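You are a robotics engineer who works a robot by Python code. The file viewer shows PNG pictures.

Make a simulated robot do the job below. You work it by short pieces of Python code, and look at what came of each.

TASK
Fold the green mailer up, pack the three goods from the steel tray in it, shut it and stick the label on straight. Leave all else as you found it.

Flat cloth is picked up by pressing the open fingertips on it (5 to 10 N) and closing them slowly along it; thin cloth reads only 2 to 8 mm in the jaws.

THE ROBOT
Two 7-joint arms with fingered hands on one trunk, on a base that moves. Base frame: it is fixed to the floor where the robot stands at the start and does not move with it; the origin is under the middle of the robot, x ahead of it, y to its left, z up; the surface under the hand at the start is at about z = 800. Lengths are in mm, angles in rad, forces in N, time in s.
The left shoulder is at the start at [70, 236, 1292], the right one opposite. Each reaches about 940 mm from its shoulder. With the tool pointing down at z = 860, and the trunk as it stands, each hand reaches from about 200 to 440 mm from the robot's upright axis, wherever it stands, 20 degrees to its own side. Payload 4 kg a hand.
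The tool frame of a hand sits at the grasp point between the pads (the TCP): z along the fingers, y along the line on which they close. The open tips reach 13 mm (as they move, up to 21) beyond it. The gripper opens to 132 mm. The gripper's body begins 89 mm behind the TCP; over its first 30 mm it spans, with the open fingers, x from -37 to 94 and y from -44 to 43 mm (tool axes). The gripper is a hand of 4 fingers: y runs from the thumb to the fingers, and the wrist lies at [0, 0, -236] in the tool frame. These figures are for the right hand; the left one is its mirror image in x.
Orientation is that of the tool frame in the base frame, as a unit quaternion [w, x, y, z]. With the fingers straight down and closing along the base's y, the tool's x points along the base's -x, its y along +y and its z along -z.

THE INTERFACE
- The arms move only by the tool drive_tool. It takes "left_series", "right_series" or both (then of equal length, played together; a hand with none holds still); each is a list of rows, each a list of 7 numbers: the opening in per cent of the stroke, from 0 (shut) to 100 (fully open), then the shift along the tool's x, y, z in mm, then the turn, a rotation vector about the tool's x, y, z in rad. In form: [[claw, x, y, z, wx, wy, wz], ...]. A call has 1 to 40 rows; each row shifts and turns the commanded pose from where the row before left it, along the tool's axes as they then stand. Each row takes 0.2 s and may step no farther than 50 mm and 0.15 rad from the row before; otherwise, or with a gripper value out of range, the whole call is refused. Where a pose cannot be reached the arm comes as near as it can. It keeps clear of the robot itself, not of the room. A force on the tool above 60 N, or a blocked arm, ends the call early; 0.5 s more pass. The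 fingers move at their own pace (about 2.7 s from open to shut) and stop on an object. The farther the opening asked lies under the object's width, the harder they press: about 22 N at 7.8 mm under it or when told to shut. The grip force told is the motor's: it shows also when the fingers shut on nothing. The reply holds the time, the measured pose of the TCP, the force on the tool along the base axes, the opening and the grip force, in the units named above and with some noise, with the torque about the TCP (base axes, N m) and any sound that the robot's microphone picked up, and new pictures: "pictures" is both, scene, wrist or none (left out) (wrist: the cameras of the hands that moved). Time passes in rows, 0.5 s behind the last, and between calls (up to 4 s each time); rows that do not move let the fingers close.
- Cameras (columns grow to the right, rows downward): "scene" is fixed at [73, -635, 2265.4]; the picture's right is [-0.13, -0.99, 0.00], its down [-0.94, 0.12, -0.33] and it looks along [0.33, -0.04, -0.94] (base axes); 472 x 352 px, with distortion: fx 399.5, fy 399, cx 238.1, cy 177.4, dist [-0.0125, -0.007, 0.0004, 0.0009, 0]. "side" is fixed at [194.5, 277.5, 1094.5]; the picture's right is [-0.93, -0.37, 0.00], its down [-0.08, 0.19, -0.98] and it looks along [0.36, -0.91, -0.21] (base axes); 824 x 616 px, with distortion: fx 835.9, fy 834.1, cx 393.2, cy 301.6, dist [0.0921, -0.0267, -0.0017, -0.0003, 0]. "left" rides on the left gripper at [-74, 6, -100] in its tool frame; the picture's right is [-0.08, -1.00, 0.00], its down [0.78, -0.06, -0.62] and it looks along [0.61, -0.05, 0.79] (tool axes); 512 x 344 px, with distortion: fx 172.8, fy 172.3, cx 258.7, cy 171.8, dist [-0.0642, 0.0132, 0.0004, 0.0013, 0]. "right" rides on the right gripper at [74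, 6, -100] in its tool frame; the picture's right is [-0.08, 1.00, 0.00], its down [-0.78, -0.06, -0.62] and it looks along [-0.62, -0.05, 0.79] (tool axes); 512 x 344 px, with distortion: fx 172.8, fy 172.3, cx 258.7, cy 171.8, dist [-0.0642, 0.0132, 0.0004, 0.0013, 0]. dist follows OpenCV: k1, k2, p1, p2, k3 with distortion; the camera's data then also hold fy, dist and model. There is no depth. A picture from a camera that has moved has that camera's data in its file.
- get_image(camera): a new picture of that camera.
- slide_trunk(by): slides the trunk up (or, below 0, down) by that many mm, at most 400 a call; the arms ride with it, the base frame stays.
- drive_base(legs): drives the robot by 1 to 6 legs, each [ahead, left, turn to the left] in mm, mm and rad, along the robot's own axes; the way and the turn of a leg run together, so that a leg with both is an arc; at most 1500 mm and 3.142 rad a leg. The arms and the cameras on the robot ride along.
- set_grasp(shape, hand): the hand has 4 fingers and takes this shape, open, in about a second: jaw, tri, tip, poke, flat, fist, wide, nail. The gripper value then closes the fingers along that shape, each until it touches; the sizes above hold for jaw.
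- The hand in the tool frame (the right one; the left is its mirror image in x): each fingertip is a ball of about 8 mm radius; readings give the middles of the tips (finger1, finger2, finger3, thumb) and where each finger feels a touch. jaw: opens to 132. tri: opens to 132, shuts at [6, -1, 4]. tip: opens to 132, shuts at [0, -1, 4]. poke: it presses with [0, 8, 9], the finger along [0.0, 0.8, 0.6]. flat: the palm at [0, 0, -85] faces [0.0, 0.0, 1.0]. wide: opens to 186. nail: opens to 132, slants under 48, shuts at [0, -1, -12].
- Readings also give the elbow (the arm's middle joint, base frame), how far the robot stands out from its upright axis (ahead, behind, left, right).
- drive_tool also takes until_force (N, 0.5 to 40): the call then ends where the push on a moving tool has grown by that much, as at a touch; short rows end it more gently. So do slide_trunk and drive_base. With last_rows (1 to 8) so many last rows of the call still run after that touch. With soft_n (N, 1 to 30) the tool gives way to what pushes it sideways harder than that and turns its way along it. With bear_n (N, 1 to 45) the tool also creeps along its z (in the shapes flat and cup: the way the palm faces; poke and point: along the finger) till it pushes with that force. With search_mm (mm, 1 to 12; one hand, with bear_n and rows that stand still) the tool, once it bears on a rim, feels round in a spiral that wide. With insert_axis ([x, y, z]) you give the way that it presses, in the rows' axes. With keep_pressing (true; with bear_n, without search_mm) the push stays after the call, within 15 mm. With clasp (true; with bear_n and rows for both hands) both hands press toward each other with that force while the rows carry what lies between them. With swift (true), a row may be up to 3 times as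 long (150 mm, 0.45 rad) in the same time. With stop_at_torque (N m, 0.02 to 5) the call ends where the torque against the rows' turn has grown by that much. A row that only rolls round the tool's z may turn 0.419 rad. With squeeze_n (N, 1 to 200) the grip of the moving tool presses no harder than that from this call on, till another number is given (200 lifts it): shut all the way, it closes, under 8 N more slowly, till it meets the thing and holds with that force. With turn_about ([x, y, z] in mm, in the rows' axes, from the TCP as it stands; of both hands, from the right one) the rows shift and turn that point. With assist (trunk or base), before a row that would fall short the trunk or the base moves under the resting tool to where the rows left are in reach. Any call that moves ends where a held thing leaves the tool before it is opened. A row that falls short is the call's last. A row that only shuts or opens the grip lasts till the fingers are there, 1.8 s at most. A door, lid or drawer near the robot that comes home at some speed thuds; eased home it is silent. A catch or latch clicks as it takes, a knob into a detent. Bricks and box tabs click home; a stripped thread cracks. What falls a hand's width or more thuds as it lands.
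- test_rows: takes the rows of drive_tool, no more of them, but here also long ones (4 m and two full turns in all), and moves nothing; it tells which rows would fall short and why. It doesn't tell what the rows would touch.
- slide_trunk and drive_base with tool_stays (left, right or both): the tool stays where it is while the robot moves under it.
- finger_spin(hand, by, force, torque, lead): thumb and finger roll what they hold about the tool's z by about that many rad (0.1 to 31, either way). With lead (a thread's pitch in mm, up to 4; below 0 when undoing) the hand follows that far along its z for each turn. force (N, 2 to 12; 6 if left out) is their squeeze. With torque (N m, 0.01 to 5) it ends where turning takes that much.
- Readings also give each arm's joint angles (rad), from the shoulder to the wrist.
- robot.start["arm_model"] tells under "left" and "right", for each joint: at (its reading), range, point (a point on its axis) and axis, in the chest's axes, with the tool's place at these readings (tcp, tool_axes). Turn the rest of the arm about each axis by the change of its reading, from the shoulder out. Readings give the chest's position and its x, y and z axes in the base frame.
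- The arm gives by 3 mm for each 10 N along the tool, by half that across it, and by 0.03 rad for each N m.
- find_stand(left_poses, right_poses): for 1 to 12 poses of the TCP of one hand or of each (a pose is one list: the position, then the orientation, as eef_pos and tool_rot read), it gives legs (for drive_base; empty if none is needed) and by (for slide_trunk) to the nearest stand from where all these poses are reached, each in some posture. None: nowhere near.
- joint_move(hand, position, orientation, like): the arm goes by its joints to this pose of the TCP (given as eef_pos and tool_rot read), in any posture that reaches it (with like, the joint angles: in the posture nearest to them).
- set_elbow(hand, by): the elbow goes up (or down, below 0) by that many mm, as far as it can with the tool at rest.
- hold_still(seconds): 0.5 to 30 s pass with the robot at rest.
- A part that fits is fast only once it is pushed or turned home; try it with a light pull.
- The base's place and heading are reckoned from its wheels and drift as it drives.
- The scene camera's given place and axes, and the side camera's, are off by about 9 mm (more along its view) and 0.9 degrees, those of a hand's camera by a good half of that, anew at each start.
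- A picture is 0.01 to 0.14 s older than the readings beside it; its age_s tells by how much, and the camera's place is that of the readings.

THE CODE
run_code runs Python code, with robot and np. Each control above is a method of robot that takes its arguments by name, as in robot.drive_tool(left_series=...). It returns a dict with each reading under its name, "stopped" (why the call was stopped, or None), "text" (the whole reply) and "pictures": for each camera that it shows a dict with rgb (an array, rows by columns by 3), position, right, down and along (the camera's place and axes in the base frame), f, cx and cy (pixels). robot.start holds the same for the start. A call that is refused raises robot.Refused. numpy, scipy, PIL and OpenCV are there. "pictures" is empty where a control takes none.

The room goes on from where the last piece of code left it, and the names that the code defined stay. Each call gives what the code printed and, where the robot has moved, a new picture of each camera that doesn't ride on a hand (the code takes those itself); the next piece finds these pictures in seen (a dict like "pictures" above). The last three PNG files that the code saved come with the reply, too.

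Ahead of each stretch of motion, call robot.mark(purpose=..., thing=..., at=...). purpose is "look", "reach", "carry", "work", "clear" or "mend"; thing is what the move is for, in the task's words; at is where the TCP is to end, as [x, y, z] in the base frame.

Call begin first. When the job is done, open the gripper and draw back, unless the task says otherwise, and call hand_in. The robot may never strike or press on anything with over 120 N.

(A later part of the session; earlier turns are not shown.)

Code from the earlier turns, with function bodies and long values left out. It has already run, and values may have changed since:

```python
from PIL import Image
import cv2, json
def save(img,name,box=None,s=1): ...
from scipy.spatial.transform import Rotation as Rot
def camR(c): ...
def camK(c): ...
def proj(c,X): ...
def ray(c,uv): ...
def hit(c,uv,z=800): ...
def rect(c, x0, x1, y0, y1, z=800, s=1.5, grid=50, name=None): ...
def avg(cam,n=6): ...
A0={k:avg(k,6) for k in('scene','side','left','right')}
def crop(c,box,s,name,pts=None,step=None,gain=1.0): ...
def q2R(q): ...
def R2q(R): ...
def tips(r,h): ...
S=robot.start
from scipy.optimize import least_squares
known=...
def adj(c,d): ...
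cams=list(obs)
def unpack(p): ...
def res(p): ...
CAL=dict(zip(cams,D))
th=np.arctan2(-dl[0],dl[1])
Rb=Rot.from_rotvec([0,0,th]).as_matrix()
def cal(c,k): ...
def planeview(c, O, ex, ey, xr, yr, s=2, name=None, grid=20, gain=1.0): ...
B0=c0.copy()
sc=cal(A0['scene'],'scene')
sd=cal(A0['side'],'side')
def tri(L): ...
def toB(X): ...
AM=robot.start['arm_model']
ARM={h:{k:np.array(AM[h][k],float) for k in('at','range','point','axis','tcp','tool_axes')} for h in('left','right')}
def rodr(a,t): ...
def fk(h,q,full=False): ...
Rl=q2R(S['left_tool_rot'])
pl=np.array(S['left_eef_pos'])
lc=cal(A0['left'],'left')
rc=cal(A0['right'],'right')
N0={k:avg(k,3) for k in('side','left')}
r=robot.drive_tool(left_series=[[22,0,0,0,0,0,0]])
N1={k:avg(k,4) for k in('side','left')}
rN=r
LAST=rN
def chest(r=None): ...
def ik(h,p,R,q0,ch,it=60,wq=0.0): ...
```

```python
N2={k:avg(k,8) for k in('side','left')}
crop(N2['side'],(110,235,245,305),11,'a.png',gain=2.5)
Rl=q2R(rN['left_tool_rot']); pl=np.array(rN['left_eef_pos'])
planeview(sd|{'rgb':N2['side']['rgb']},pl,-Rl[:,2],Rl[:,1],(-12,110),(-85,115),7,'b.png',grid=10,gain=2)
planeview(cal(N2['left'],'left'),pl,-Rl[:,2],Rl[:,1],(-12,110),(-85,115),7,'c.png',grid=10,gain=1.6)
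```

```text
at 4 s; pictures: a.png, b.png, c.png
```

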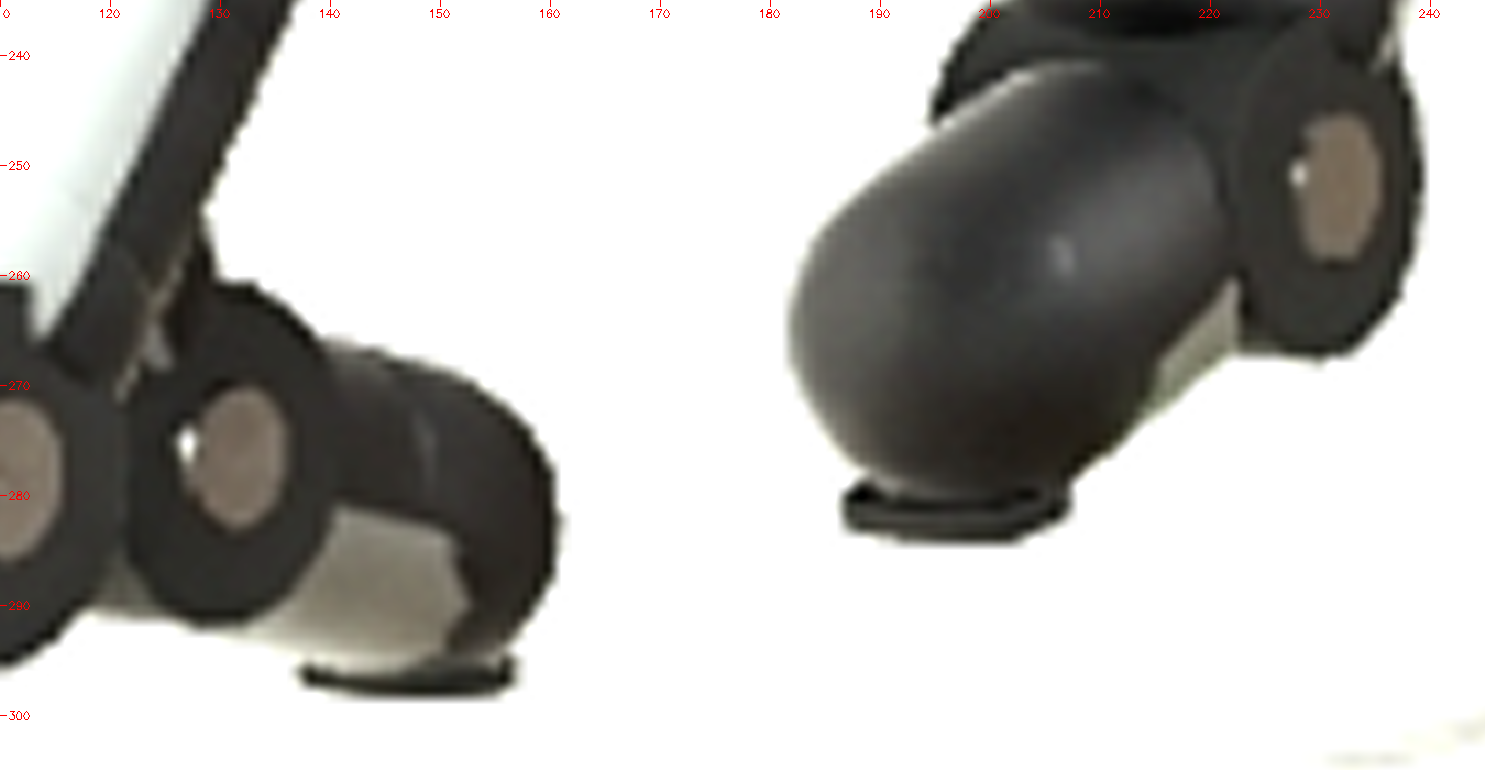

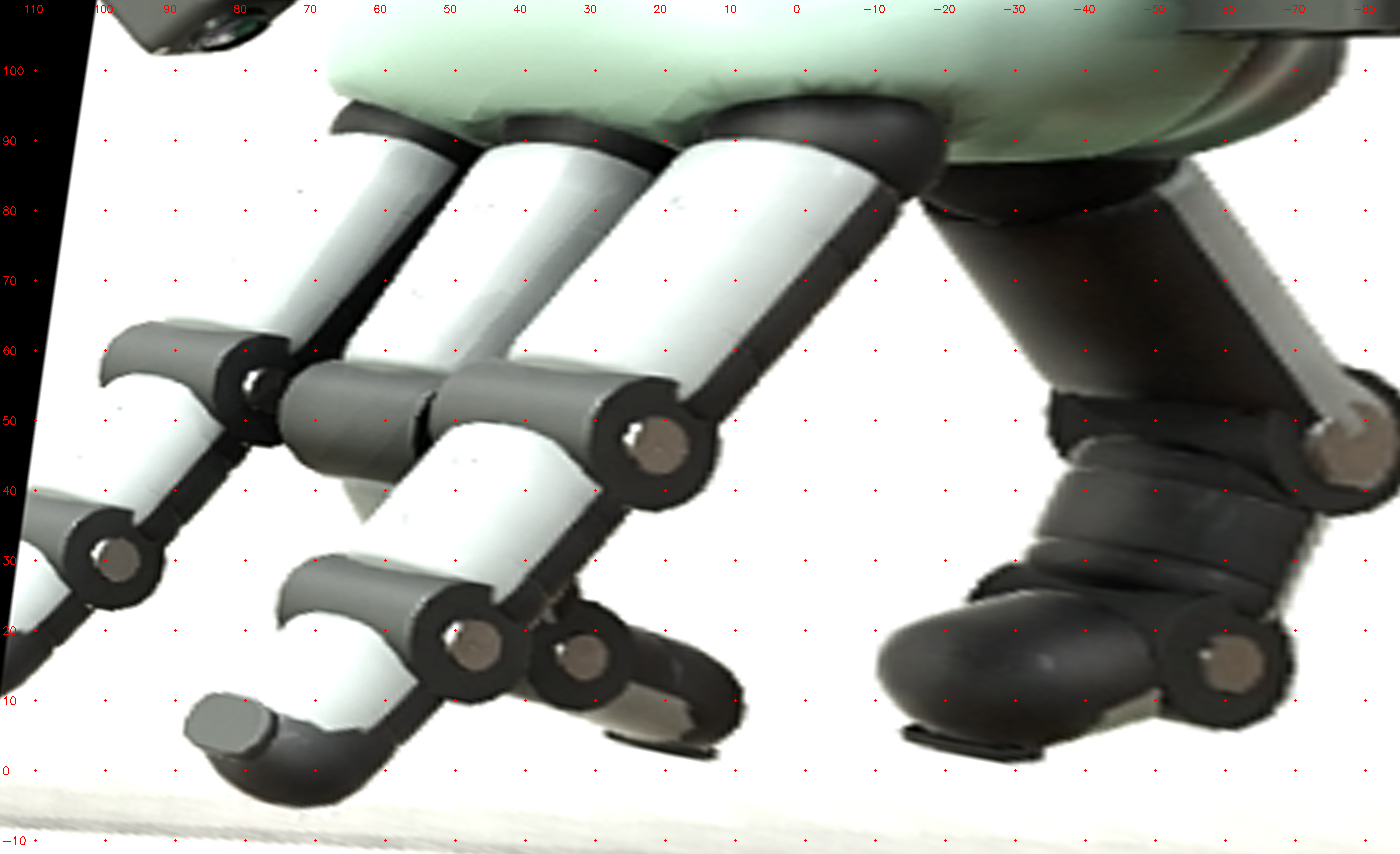

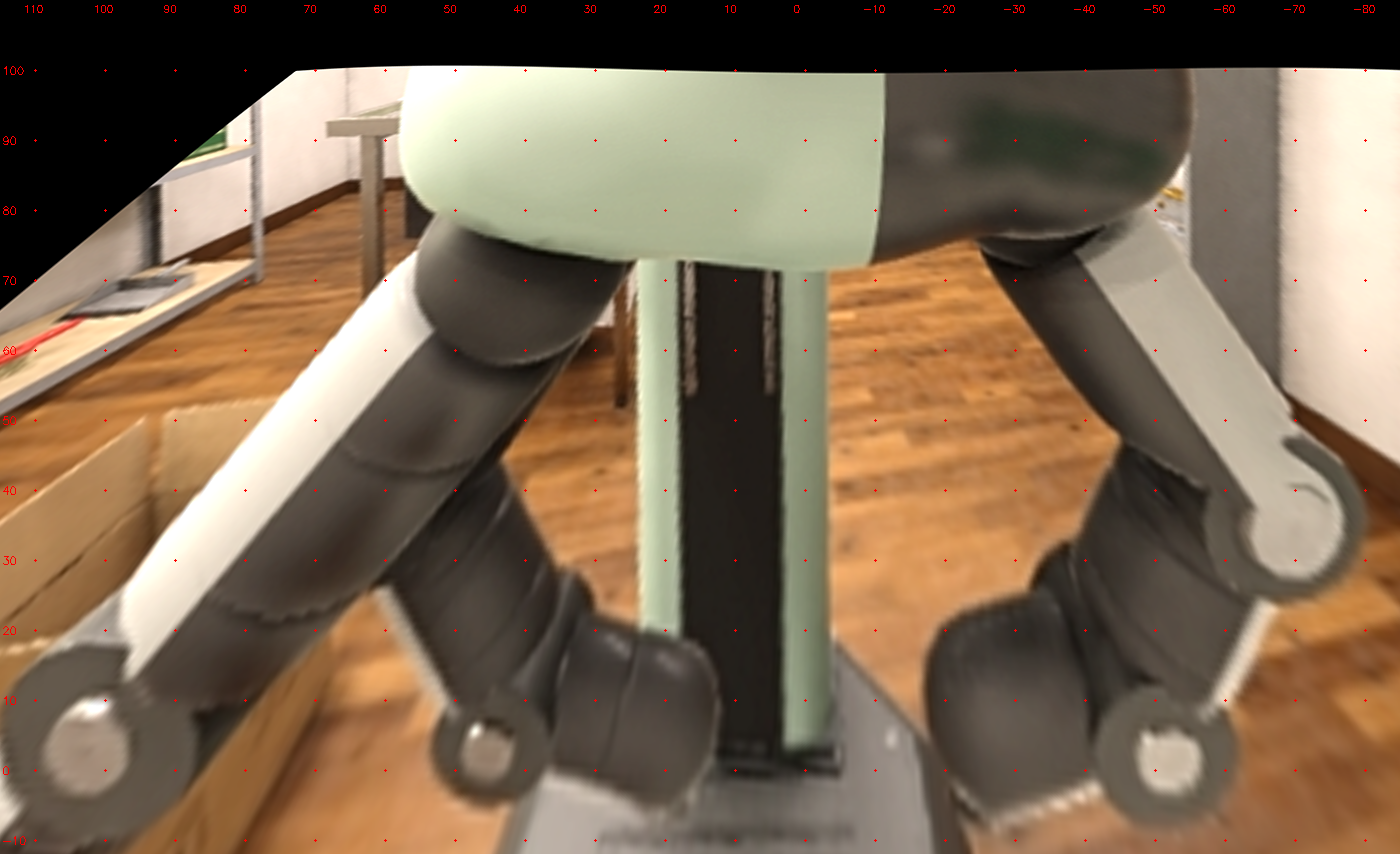

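```python
def fromB(x): return B0+np.asarray(x,float)@Rb.T
for a,b in (((-238,417),(1150/3,262/3)),((-256,373),(1080/3,238/3))):
    X,e=tri([(sc,proj(sc,fromB([a[0],a[1],0]))[0]),(rc,b)]); print(toB(X),e)
def unit(v): v=np.asarray(v,float); return v/np.linalg.norm(v)
def RZY(z,y):
    z=unit(z); y=np.asarray(y,float); y=unit(y-z*(y@z)); return np.c_[np.cross(y,z),y,z]
d2r=np.pi/180
def Rx(a): return rodr([1,0,0],a*d2r)
def Ry(a): return rodr([0,1,0],a*d2r)
def Rz(a): return rodr([0,0,1],a*d2r)
rng=np.random.default_rng(0)
def sols(h,p,R,ch,n=40):
    lo,hi=ARM[h]['range'].T; out=[]
    for i in range(n):
        q0=np.array([rng.uniform(0,2),rng.uniform(0,1.2),rng.uniform(-2,.5),rng.uniform(.5,2),rng.uniform(-1.3,.3),rng.uniform(-1.5,.5),rng.uniform(-2.8,2.8)])
        q,ep,er=ik(h,p,R,q0,ch)
        if ep<1 and er<.01: out.append((np.minimum(q-lo,hi-q).min(),q))
    out.sort(key=lambda t:-t[0]); return out
DN=[0,0,-1]
def keyposes(D):
    return [('left','backhook',[290-D-23,143,0],RZY(DN,[-.95,-.32,0])),('left','backend',[-57-D,150,160],RZY(DN,[-1,0,0])),
    ('left','fronthook',[-125-D,100,0],Ry(-20)@RZY(DN,[-1,0,0])),('right','hold0',[-10,-30,10],Ry(-30)@RZY(DN,[0,1,0])),('right','hold',[-10-D,-30,10],Ry(-30)@RZY(DN,[0,1,0])),
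    ('right','holdV',[-D,-30,10],RZY(DN,[0,1,0])),('right','sidehook',[-D,-259,0],RZY(DN,[0,1,0])),('right','good3',[-55,-590,20],RZY(DN,[0,1,0])),('right','ears',[-D,-150,40],Rx(45)@RZY(DN,[1,0,0]))]
for tz in (0,80,160):
    ch=(np.array([-485,0,1290.5+tz-805.4]),np.eye(3)); print('trunk',tz)
    for h,n,p,R in keyposes(85):
        s=sols(h,np.array(p,float),R,ch,14)
        print('  ',h,n,len(s),(round(s[0][0],2),s[0][1],fk(h,s[0][1],True)[2][3].round()) if s else None)
```

```text
[-166.04  582.86 -507.89] [[0.0, 0.1], [-0.0, 0.1]]
[-164.88  579.13 -693.99] [[-0.0, -0.1], [0.0, -0.1]]
trunk 0
   left backhook 14 (np.float64(0.4), array([ 0.89, -0.01, -0.12,  0.63, -1.04, -1.47, -1.7 ]), array([ 355.,  232., -195.]))
   left backend 8 (np.float64(0.11), array([ 1.82,  0.64, -1.91,  2.41, -1.3 ,  0.  ,  0.17]), array([356., 422.,  64.]))
   left fronthook 8 (np.float64(0.17), array([-0.35,  0.29, -0.47,  2.34, -1.23, -1.68, -1.37]), array([ -21.,  323., -327.]))
   right hold0 14 (np.float64(0.5), array([ 0.29,  0.39, -1.05,  1.96,  0.2 , -1.51, -0.67]), array([ 179., -339., -312.]))
   right hold 13 (np.float64(0.39), array([ 0.5 ,  0.53, -1.52,  2.13,  0.39, -1.6 , -0.43]), array([ 221., -382., -274.]))
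   right holdV 12 (np.float64(0.36), array([ 1.63,  0.14, -2.2 ,  1.86, -0.95, -0.11,  1.66]), array([ 414., -257.,    5.]))
   right sidehook 13 (np.float64(0.36), array([ 1.42,  0.91, -1.99,  2.  , -1.11, -0.3 ,  1.04]), array([ 297., -490.,  -46.]))
   right good3 13 (np.float64(0.41), array([ 1.6 ,  1.3 , -2.15,  1.38, -1.03,  0.11,  0.11]), array([ 185., -560.,  -11.]))
   right ears 5 (np.float64(0.59), array([ 0.62,  1.11, -1.1 ,  1.93, -0.85,  0.17,  2.14]), array([ 182., -532., -135.]))
trunk 80
   left backhook 10 (np.float64(0.07), array([ 1.05, -0.05, -0.44,  0.11, -0.71, -1.01, -1.92]), array([ 381.,  208., -147.]))
   left backend 8 (np.float64(0.21), array([ 1.61,  0.61, -1.98,  2.29, -1.25, -0.22,  0.07]), array([367., 415.,  -0.]))
   left fronthook 13 (np.float64(0.4), array([ 0.27,  0.65, -1.67,  2.11,  0.94, -1.4 , -2.43]), array([ 142.,  425., -285.]))
   right hold0 13 (np.float64(0.76), array([ 0.64,  0.44, -1.38,  1.72, -0.66, -1.25,  0.46]), array([ 268., -352., -257.]))
   right hold 12 (np.float64(0.62), array([ 0.63,  0.47, -1.55,  1.9 , -0.69, -1.38,  0.67]), array([ 258., -363., -259.]))
   right holdV 9 (np.float64(0.38), array([ 1.27,  0.22, -2.  ,  1.64, -1.09, -0.32,  1.4 ]), array([ 393., -281., -111.]))
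   right sidehook 10 (np.float64(0.49), array([ 1.21,  0.85, -1.95,  1.81, -0.98, -0.37,  0.89]), array([ 297., -474.,  -98.]))
   right good3 11 (np.float64(0.53), array([ 1.14,  1.2 , -1.79,  1.19, -0.94,  0.08,  0.03]), array([ 203., -546.,  -68.]))
   right ears 7 (np.float64(0.78), array([ 0.76,  1.03, -1.47,  1.73, -0.62,  0.22,  2.06]), array([ 210., -515., -144.]))
trunk 160
   left backhook 0 None
   left backend 11 (np.float64(0.34), array([ 1.45,  0.58, -2.08,  2.13, -1.12, -0.38, -0.08]), array([368., 405., -52.]))
   left fronthook 14 (np.float64(0.63), array([ 0.14,  0.64, -1.48,  1.88,  0.44, -1.2 , -2.06]), array([ 111.,  419., -295.]))
   right hold0 13 (np.float64(0.79), array([ 0.53,  0.39, -1.47,  1.5 , -0.12, -1.11,  0.01]), array([ 240., -336., -283.]))
   right hold 12 (np.float64(0.81), array([ 0.38,  0.44, -1.57,  1.66,  0.4 , -1.2 , -0.37]), array([ 189., -351., -303.]))
   right holdV 12 (np.float64(0.47), array([ 1.07,  0.19, -1.97,  1.39, -1.  , -0.39,  1.18]), array([ 366., -270., -174.]))
   right sidehook 11 (np.float64(0.58), array([ 0.94,  0.78, -1.78,  1.56, -0.88, -0.43,  0.68]), array([ 279., -455., -163.]))
   right good3 13 (np.float64(0.7), array([ 1.  ,  1.02, -1.87,  0.93, -0.75,  0.19,  0.04]), array([ 235., -514., -117.]))
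   right ears 9 (np.float64(0.92), array([ 0.76,  0.89, -1.64,  1.48, -0.46,  0.31,  1.99]), array([ 232., -484., -175.]))
at 4 s; pictures: none, as the robot has not moved
```

```python
def show(r,hands=('left','right'),extra=True):
    global LAST; LAST=r
    print('t',r['time_s'],'stopped:',r['stopped'])
    for h in hands:
        Rt=Rb.T@q2R(r[h+'_tool_rot'])
        print(h,'B',toB(r[h+'_eef_pos']).round(1),'z',Rt[:,2].round(3),'y',Rt[:,1].round(3),'F',(np.array(r.get(h+'_mean force',r[h+'_wrist_force']))@Rb).round(1),'open',r[h+'_opening'],'grip',r[h+'_grip_force'],'q',r[h+'_joint angles'])
    if extra:
        std=('time_s','left_eef','right_eef','left_tool_rot','right_tool_rot','left_wrist','right_wrist','left_ft','right_ft','left_open','right_open','left_grip','right_grip','left_shape','right_shape','left_fingertips','right_fingertips','left_joint','right_joint','left_elbow','right_elbow','trunk travel','robot x','stands out','chest','left_mean','right_mean','left joints allow','right joints allow')
        for l in r['text'].split('\n'):
            if not l.startswith(std): print('  >',l)
tgt=fromB([-483,0,0]); x0,y0,h0=LAST['robot x, y, heading']; dth=th-h0
V=np.array([[np.sin(dth)/dth,-(1-np.cos(dth))/dth],[(1-np.cos(dth))/dth,np.sin(dth)/dth]])
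leg=np.linalg.solve(rodr([0,0,1],h0)[:2,:2]@V,tgt[:2]-[x0,y0]); print(leg,dth)
robot.mark(purpose='reach',thing='green mailer',at=list(fromB([-10,-90,265])))
r=robot.slide_trunk(by=70); show(r)
r=robot.drive_base(legs=[[float(leg[0]),float(leg[1]),float(dth)]]); show(r); print(r['robot x, y, heading'],r['chest position'],toB(r['chest position']))
```

```text
[  96.37 -556.97] -0.19329448948021222
t 5.6 stopped: None
left B [-151.   547.3  264.2] z [-0.  0. -1.] y [-0.19  0.98  0.  ] F [-0.2  0.6  0.7] open 30.4 grip 0.1 q [1.852, -0.058, -1.843, 1.534, -1.292, 0.291, -1.548]
right B [-166.    83.1  183.6] z [-0.01  0.   -1.  ] y [-0.19  0.98  0.  ] F [0.4 0.7 0.1] open 131.9 grip 0.1 q [-0.377, 1.511, 0.255, 1.833, -1.468, -0.086, 0.239]
t 9.7 stopped: None
left B [ -6.7 -80.  265. ] z [-0.  0. -1.] y [-0.01  1.    0.  ] F [-0.  -0.3  0.7] open 30.4 grip 0.0 q [1.854, -0.058, -1.843, 1.534, -1.292, 0.291, -1.548]
right B [-104.6 -535.   182.7] z [-0. -0. -1.] y [-0.01  1.   -0.  ] F [ 0.3 -0.5 -0.5] open 131.9 grip 0.0 q [-0.375, 1.51, 0.257, 1.833, -1.47, -0.087, 0.239]
[46.8, -559.1, -0.178] [49.6, -565.8, 1359.5] [-478.99   -1.81  554.13]
at 10 s; pictures: scene, side
```

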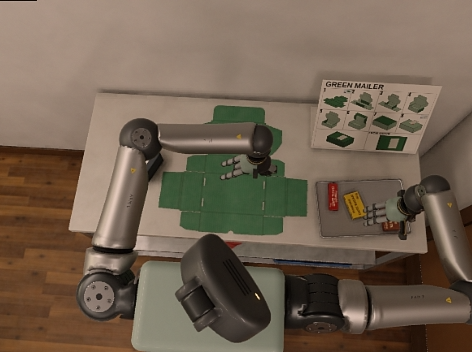

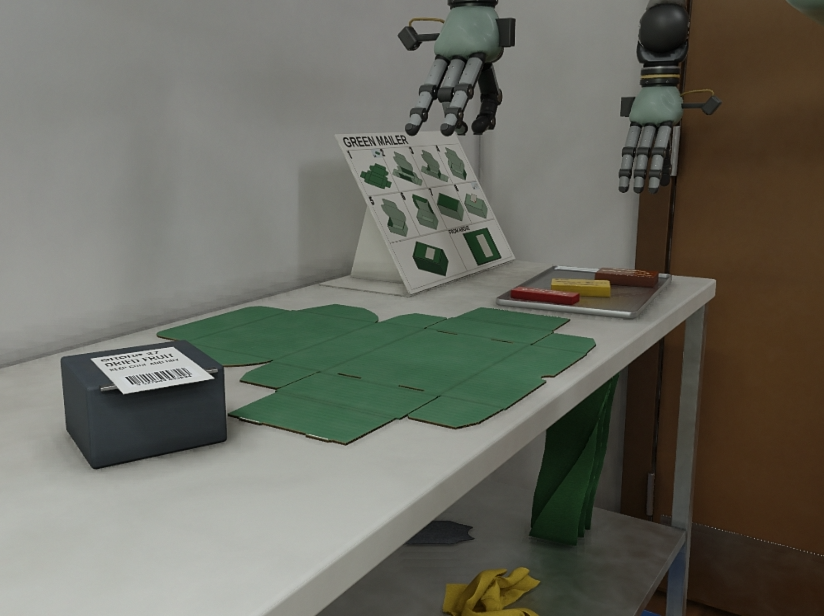

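```python
def camT(c):
    c=dict(c); c['position']=toB(c['position'])
    for k in('right','down','along'): c[k]=np.asarray(c[k])@Rb
    return c
FIX={'scene':camT(sc),'side':camT(sd)}
def pic(k,n=2):
    c=avg(k,n)
    if k in FIX: return FIX[k]|{'rgb':c['rgb']}
    return camT(cal(c,k))
# blank model: panels in flat coordinates, hinge (point,axis), parent
def mir(P_,s): return [(x,s*y) for x,y in P_]
PAN={'base':(None,None,None,[(-78.5,-122.5),(-78.5,122.5),(78.5,122.5),(78.5,-122.5)]),
'F':('base',(-78.5,0),(0,1,0),[(-78.5,-119),(-156,-119),(-156,-11),(-146,-6),(-146,6),(-156,11),(-156,119),(-78.5,119)]),
'B':('base',(78.5,0),(0,-1,0),[(78.5,-119),(156,-119),(156,119),(78.5,119)]),
'lid':('B',(156,0),(0,-1,0),[(156,-110.5),(309,-110.5),(309,110.5),(156,110.5)]),
'tuck':('lid',(309,0),(0,-1,0),[(309,-106),(362,-105),(374,-99),(379,-87),(379,87),(374,99),(362,105),(309,106)])}
for s,n in((1,'L'),(-1,'R')):
    PAN['eF'+n]=('F',(0,119*s),(s,0,0),mir([(-82,119),(-82,193),(-138,193),(-150,168),(-154,119)],s))
    PAN['eB'+n]=('B',(0,119*s),(s,0,0),mir([(82,119),(82,193),(138,193),(150,168),(154,119)],s))
    PAN['d'+n]=('lid',(0,110.5*s),(s,0,0),mir([(157,110.5),(171,141),(195,163),(225,179),(279,179),(302,110.5)],s))
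    PAN['o'+n]=('base',(0,122.5*s),(s,0,0),mir([(-79,122.5),(-79,200),(79,200),(79,122.5)],s))
    PAN['s'+n]=('o'+n,(0,200*s),(s,0,0),mir([(-75,200),(-75,207),(75,207),(75,200)],s))
    PAN['i'+n]=('s'+n,(0,207*s),(s,0,0),mir([(-75,207),(-72,282),(-55,282),(-55,285),(-28,285),(-28,282),(28,282),(28,285),(55,285),(55,282),(72,282),(75,207)],s))
def frames(st):
    Fr={}
    for n,(par,hp,ax,poly) in PAN.items():
        if par is None:
            R=Rz(st.get('yaw',0))@Ry(st.get('pitch',0))@Rx(st.get('roll',0)); Fr[n]=(R,np.array([st.get('x',0),st.get('y',0),st.get('z',0)],float)); continue
        R,t=Fr[par]; Rh=rodr(np.array(ax,float),st.get(n,0)*d2r); p=np.array([hp[0],hp[1],-1.0])
        Fr[n]=(R@Rh,t+R@(p-Rh@p))
    return Fr
def pp(st,n,x,y,z=0):
    R,t=frames(st)[n]; return R@np.array([x,y,z],float)+t
def polys(st):
    Fr=frames(st); out={}
    for n,v in PAN.items():
        R,t=Fr[n]; out[n]=np.c_[np.array(v[3],float),np.zeros(len(v[3]))]@R.T+t
    R,t=Fr['base']
    for i,(a,b) in enumerate(((1,1),(1,-1),(-1,1),(-1,-1))):
        out['slot%d'%i]=np.array([(25.3*a,113.3*b,0),(57.8*a,113.3*b,0),(57.8*a,118.3*b,0),(25.3*a,118.3*b,0)])@R.T+t
    return out
def view(c,st=None,name=None,box=None,s=None,gain=1.3,pts=None,only=None):
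    H,W=c['rgb'].shape[:2]; box=box or (0,0,W,H); s=s or min(1500/(box[2]-box[0]),1100/(box[3]-box[1]))
    o=crop(c,box,s,None,gain=gain,pts=None if pts is None else proj(c,pts))
    if st is not None:
        for n,P_ in polys(st).items():
            if only and n not in only: continue
            for a,b in zip(P_,np.roll(P_,-1,0)):
                k=max(2,int(np.linalg.norm(b-a)/4)); uv=(proj(c,np.linspace(a,b,k))-box[:2])*s
                for u in uv:
                    if abs(u).max()<4000: cv2.circle(o,(int(round(u[0])),int(round(u[1]))),1,(255,230,0),-1)
    if name: Image.fromarray(o).save(name)
    return o
def tipsT(h,r=None): return toB(tips(r or LAST,h))
ST={}
C1={k:pic(k,4) for k in('scene','side','left','right')}
TT=np.r_[tipsT('left'),tipsT('right')]
view(C1['left'],ST,'a.png'); view(C1['right'],ST,'b.png'); view(C1['side'],None,'c.png',box=(390,40,730,330),pts=TT,gain=1.8)
```

```text
at 10 s; pictures: a.png, b.png, c.png
```

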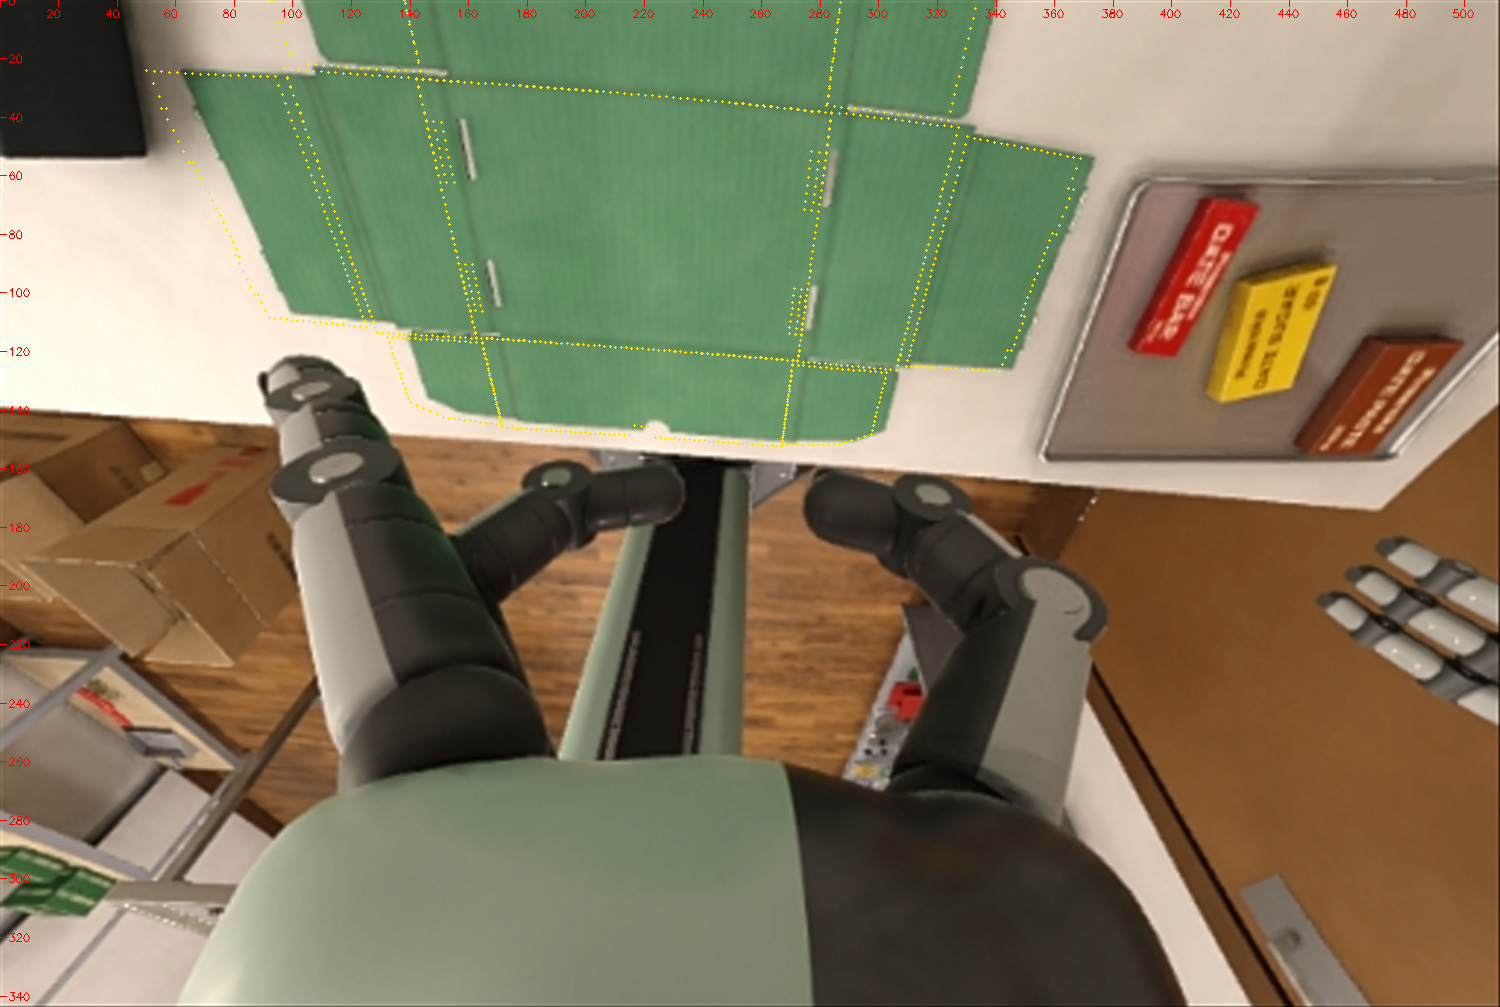

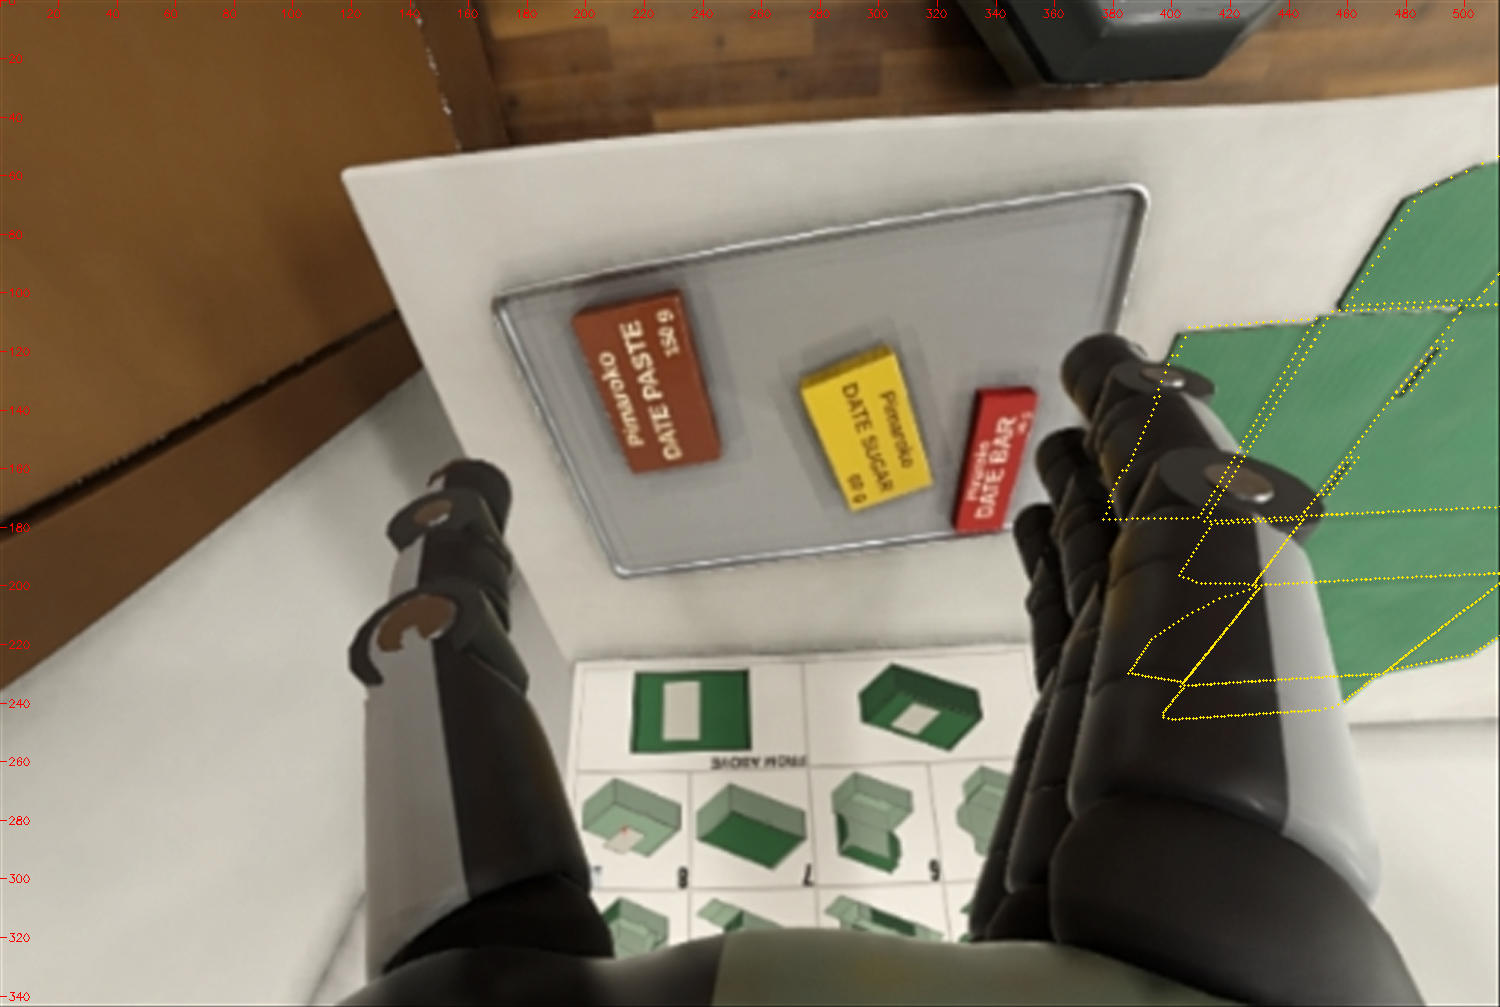

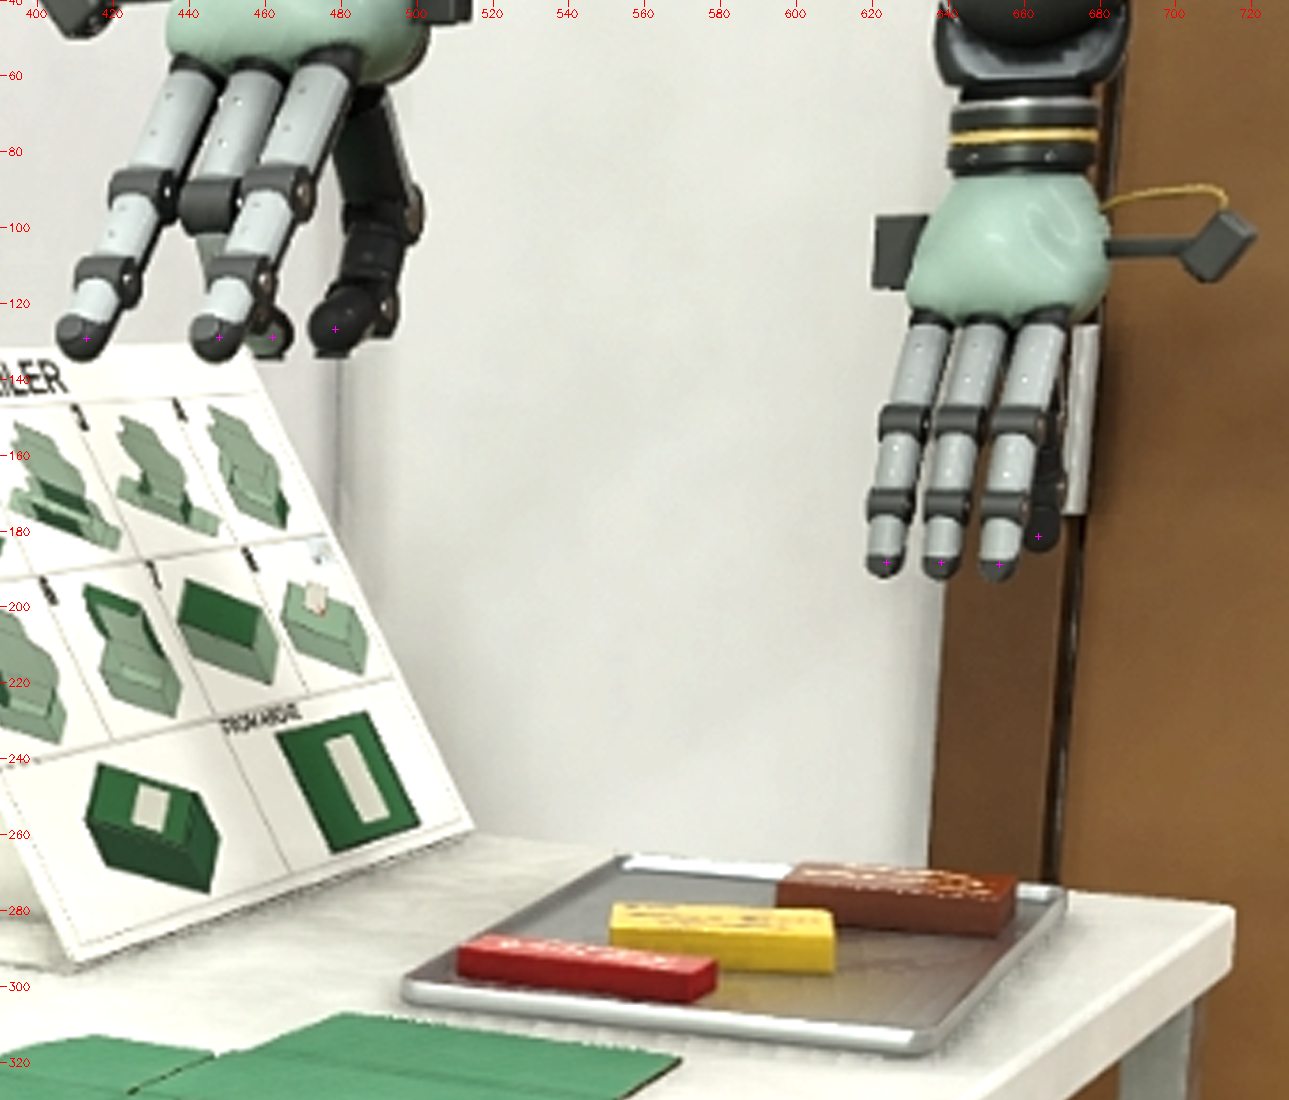

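```python
from scipy.ndimage import map_coordinates, gaussian_filter
def green(rgb):
    f=gaussian_filter(rgb.astype(float),(0.5,0.5,0)); return (f[...,1]-f[...,0])/(f[...,1]+f[...,0]+12), f
def outline(st,step=8,only=None):
    # free edges: (panel, flat xy, flat tangent)
    out=[]
    for n,v in PAN.items():
        if n=='base' or (only and n not in only): continue
        P_=np.array(v[3],float)
        for a,b in zip(P_,np.roll(P_,-1,0)):
            L=np.linalg.norm(b-a)
            if L<14: continue
            for t in np.arange(4,L-3,step): out.append((n,a+(b-a)*t/L,(b-a)/L))
    return out
def edges(c,st,rad=5,only=None,step=8,minb=0):
    g,f=green(c['rgb']); Fr=frames(st); O=outline(st,step,only); H,W=g.shape; res_=[]
    X=np.array([Fr[n][0]@np.r_[p,0]+Fr[n][1] for n,p,t in O]); Tn=np.array([Fr[n][0]@np.r_[t,0] for n,p,t in O])
    u=proj(c,X); u2=proj(c,X+Tn); ss=np.arange(-rad-2,rad+2.01,.25)
    for (n,p,t),a,b in zip(O,u,u2):
        if not(rad+3<a[0]<W-rad-3 and rad+3<a[1]<H-rad-3): continue
        d=b-a; nn=np.array([-d[1],d[0]])/np.linalg.norm(d); q=a+ss[:,None]*nn
        gv=map_coordinates(g,[q[:,1],q[:,0]],order=1); fv=np.array([map_coordinates(f[...,k],[q[:,1],q[:,0]],order=1) for k in range(3)]).T
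        if gv[:4].mean()<gv[-4:].mean(): gv=gv[::-1]; fv=fv[::-1]; nn=-nn
        if gv[:4].mean()<.10 or gv[-4:].mean()>.035 or fv[-4:].mean()<minb: continue
        # signal linear in coverage
        k=fv[-4:,1].mean()/fv[-4:,0].mean(); sg=fv[:,1]-k*fv[:,0]; hi=sg[:6].mean(); i=np.argmax(sg<hi/2)
        if i<7 or i>len(ss)-7 or (sg[i+5:]>hi/2).any(): continue
        s_=ss[i-1]+.25*(sg[i-1]-hi/2)/(sg[i-1]-sg[i]); res_.append((n,p,a+s_*nn,nn))
    return res_
RAW1={k:avg(k,4) for k in('left','right')}
B0_0=B0.copy(); th0=th
def camT2(c,b0,t):
    R=rodr([0,0,1],t); c=dict(c); c['position']=(np.asarray(c['position'])-b0)@R
    for k in('right','down','along'): c[k]=np.asarray(c[k])@R
    return c
def toT(X,b0,t): return (np.asarray(X)-b0)@rodr([0,0,1],t)
T1w=np.r_[tips(LAST,'left'),tips(LAST,'right')]
s_=1100/290
tipobs1=[(0,(84,337)),(2,(216,337)),(3,(334,326)),(4,(999,562)),(5,(941,560)),(6,(885,559)),(7,(1040,534))]
tipobs1=[(T1w[i],(390+a/s_,40+b/s_)) for i,(a,b) in tipobs1]
def handcam(h):
    s=-1 if h=='left' else 1; c=dict(A0[h]); R=q2R(S[h+'_tool_rot'])
    c['position']=R.T@(np.asarray(c['position'])-S[h+'_eef_pos'])
    for k in('right','down','along'): c[k]=R.T@np.asarray(c[k])
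    return c
HC={h:handcam(h) for h in('left','right')}; print({h:[HC[h][k] for k in('position','right','down','along')] for h in HC})
hobs={'left':[((0,23,-10),(222.9,168.9)),((0,-23.4,-11.8),(287.1,173.3)),((-23,74,5),(154.3,127.7)),((0,-75.7,4),(344.3,165.7))],'right':[((23,74,5),(376.7,127.7)),((0,-75.6,4.3),(161.7,169.3))]}
views=[('scene',A0['scene'],0),('side',A0['side'],0),('left',A0['left'],0),('right',A0['right'],0),('left',RAW1['left'],1),('right',RAW1['right'],1),('scene',dict(A0['scene'],rgb=C1['scene']['rgb']),0),('side',dict(A0['side'],rgb=C1['side']['rgb']),0)]
def parts(p):
    D=dict(zip(cams,p[:24].reshape(4,6))); b=p[24:27]; t=p[27]; fr=[(b,t),(b+np.r_[p[28:30],0],t+p[30])]; E=p[31:55].reshape(4,6); return D,fr,E
def vcam(p,i):
    D,fr,E=parts(p); k,c,j=views[i]; c=adj(c,D[k])
    if 2<=i<6: c=adj(c,E[i-2])
    return camT2(c,*fr[j])
def res2(p,ED):
    D,fr,E=parts(p); r=[]
    for i,k in enumerate(cams):
        sp,sr=((6,.009) if i<2 else (3,.006)); r+=list(D[k][:3]/np.array([sp,sp,sp*1.5]))+list(D[k][3:]/sr)
    r+=list(p[28:30]/8)+[p[30]/.01]+list((E/np.array([1.5,1.5,1.5,.003,.003,.003])).ravel())
    for i in range(len(views)):
        c=vcam(p,i); X,U,N=ED[i]
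        if len(X): r+=list(((proj(c,X)-U)*N).sum(1)/1.0)
    for k,i in(('scene',0),('side',1)):
        c=vcam(p,i)
        for Xk,uv,s in known[k]: r+=list((proj(c,toT(Xk,*fr[0]))[0]-uv)/(s*2))
    c=vcam(p,1)
    for Xk,uv in tipobs1: r+=list((proj(c,toT(Xk,*fr[1]))[0]-uv)/1.5)
    for h in hobs:
        c=adj(HC[h],D[h])
        for Xk,uv in hobs[h]: r+=list((proj(c,Xk)[0]-uv)/1.0)
    return np.array(r)
p=np.r_[np.array([CAL[k] for k in cams]).ravel(),B0,th,0,0,0,np.zeros(24)]
p[18:24]=0
for rad in(10,5,3,3):
    ED=[]
    for i in range(len(views)):
        e=edges(vcam(p,i),{},rad,minb=70); ED.append((np.array([np.r_[a[1],0] for a in e]),np.array([a[2] for a in e]),np.array([a[3] for a in e])))
    so=least_squares(res2,p,args=(ED,),x_scale='jac',loss='soft_l1'); p=so.x; print(rad,[len(e[0]) for e in ED],so.cost,np.median(abs(so.fun)))
D,fr,E=parts(p)
for k in D: print(k,D[k]*[1,1,1,57,57,57])
print(fr); print(E*[1,1,1,57,57,57])
view(vcam(p,4),{},'a.png'); view(vcam(p,3),{},'b.png',box=(0,80,400,300)); view(vcam(p,7),{},'c.png',box=(140,290,610,460))
```

```text
{'left': [array([-74.8 ,   5.9 , -99.65]), array([-0.08, -1.  ,  0.  ]), array([ 0.79, -0.06, -0.62]), array([ 0.61, -0.05,  0.79])], 'right': [array([ 72.8 ,   4.6 , -98.61]), array([-0.08,  1.  , -0.  ]), array([-0.78, -0.06, -0.62]), array([-0.62, -0.05,  0.79])]}
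10 [247, 284, 40, 224, 131, 76, 226, 269] 2164.0302135946945 0.5803093965837652
5 [224, 230, 61, 200, 142, 65, 251, 241] 459.87105793088404 0.2387217350031364
3 [219, 221, 62, 190, 141, 53, 239, 231] 189.46140935826406 0.18107121749111388
3 [220, 220, 62, 187, 140, 56, 239, 231] 182.53914778910467 0.18034503496698917
scene [ -1.3   -2.88 -16.22   0.23   0.47  -0.11]
side [-7.96 -0.99 -5.98  0.64 -0.38 -0.04]
right [-2.21  0.46  2.81 -0.49 -0.25  0.31]
left [  3.99   5.41 -11.26  -0.28   0.12  -0.16]
[(array([ 520.72, -658.54,  804.07]), np.float64(-0.18943805225400331)), (array([ 522.37, -664.43,  804.07]), np.float64(-0.18884911922324193))]
[[ 0.04 -0.37 -0.33 -0.03  0.01 -0.04]
 [ 0.76  0.09  0.31  0.01 -0.21  0.01]
 [-0.12  0.12 -1.18 -0.07  0.06  0.08]
 [ 0.54  0.17  0.15 -0.09  0.03 -0.  ]]
at 10 s; pictures: a.png, b.png, c.png
```

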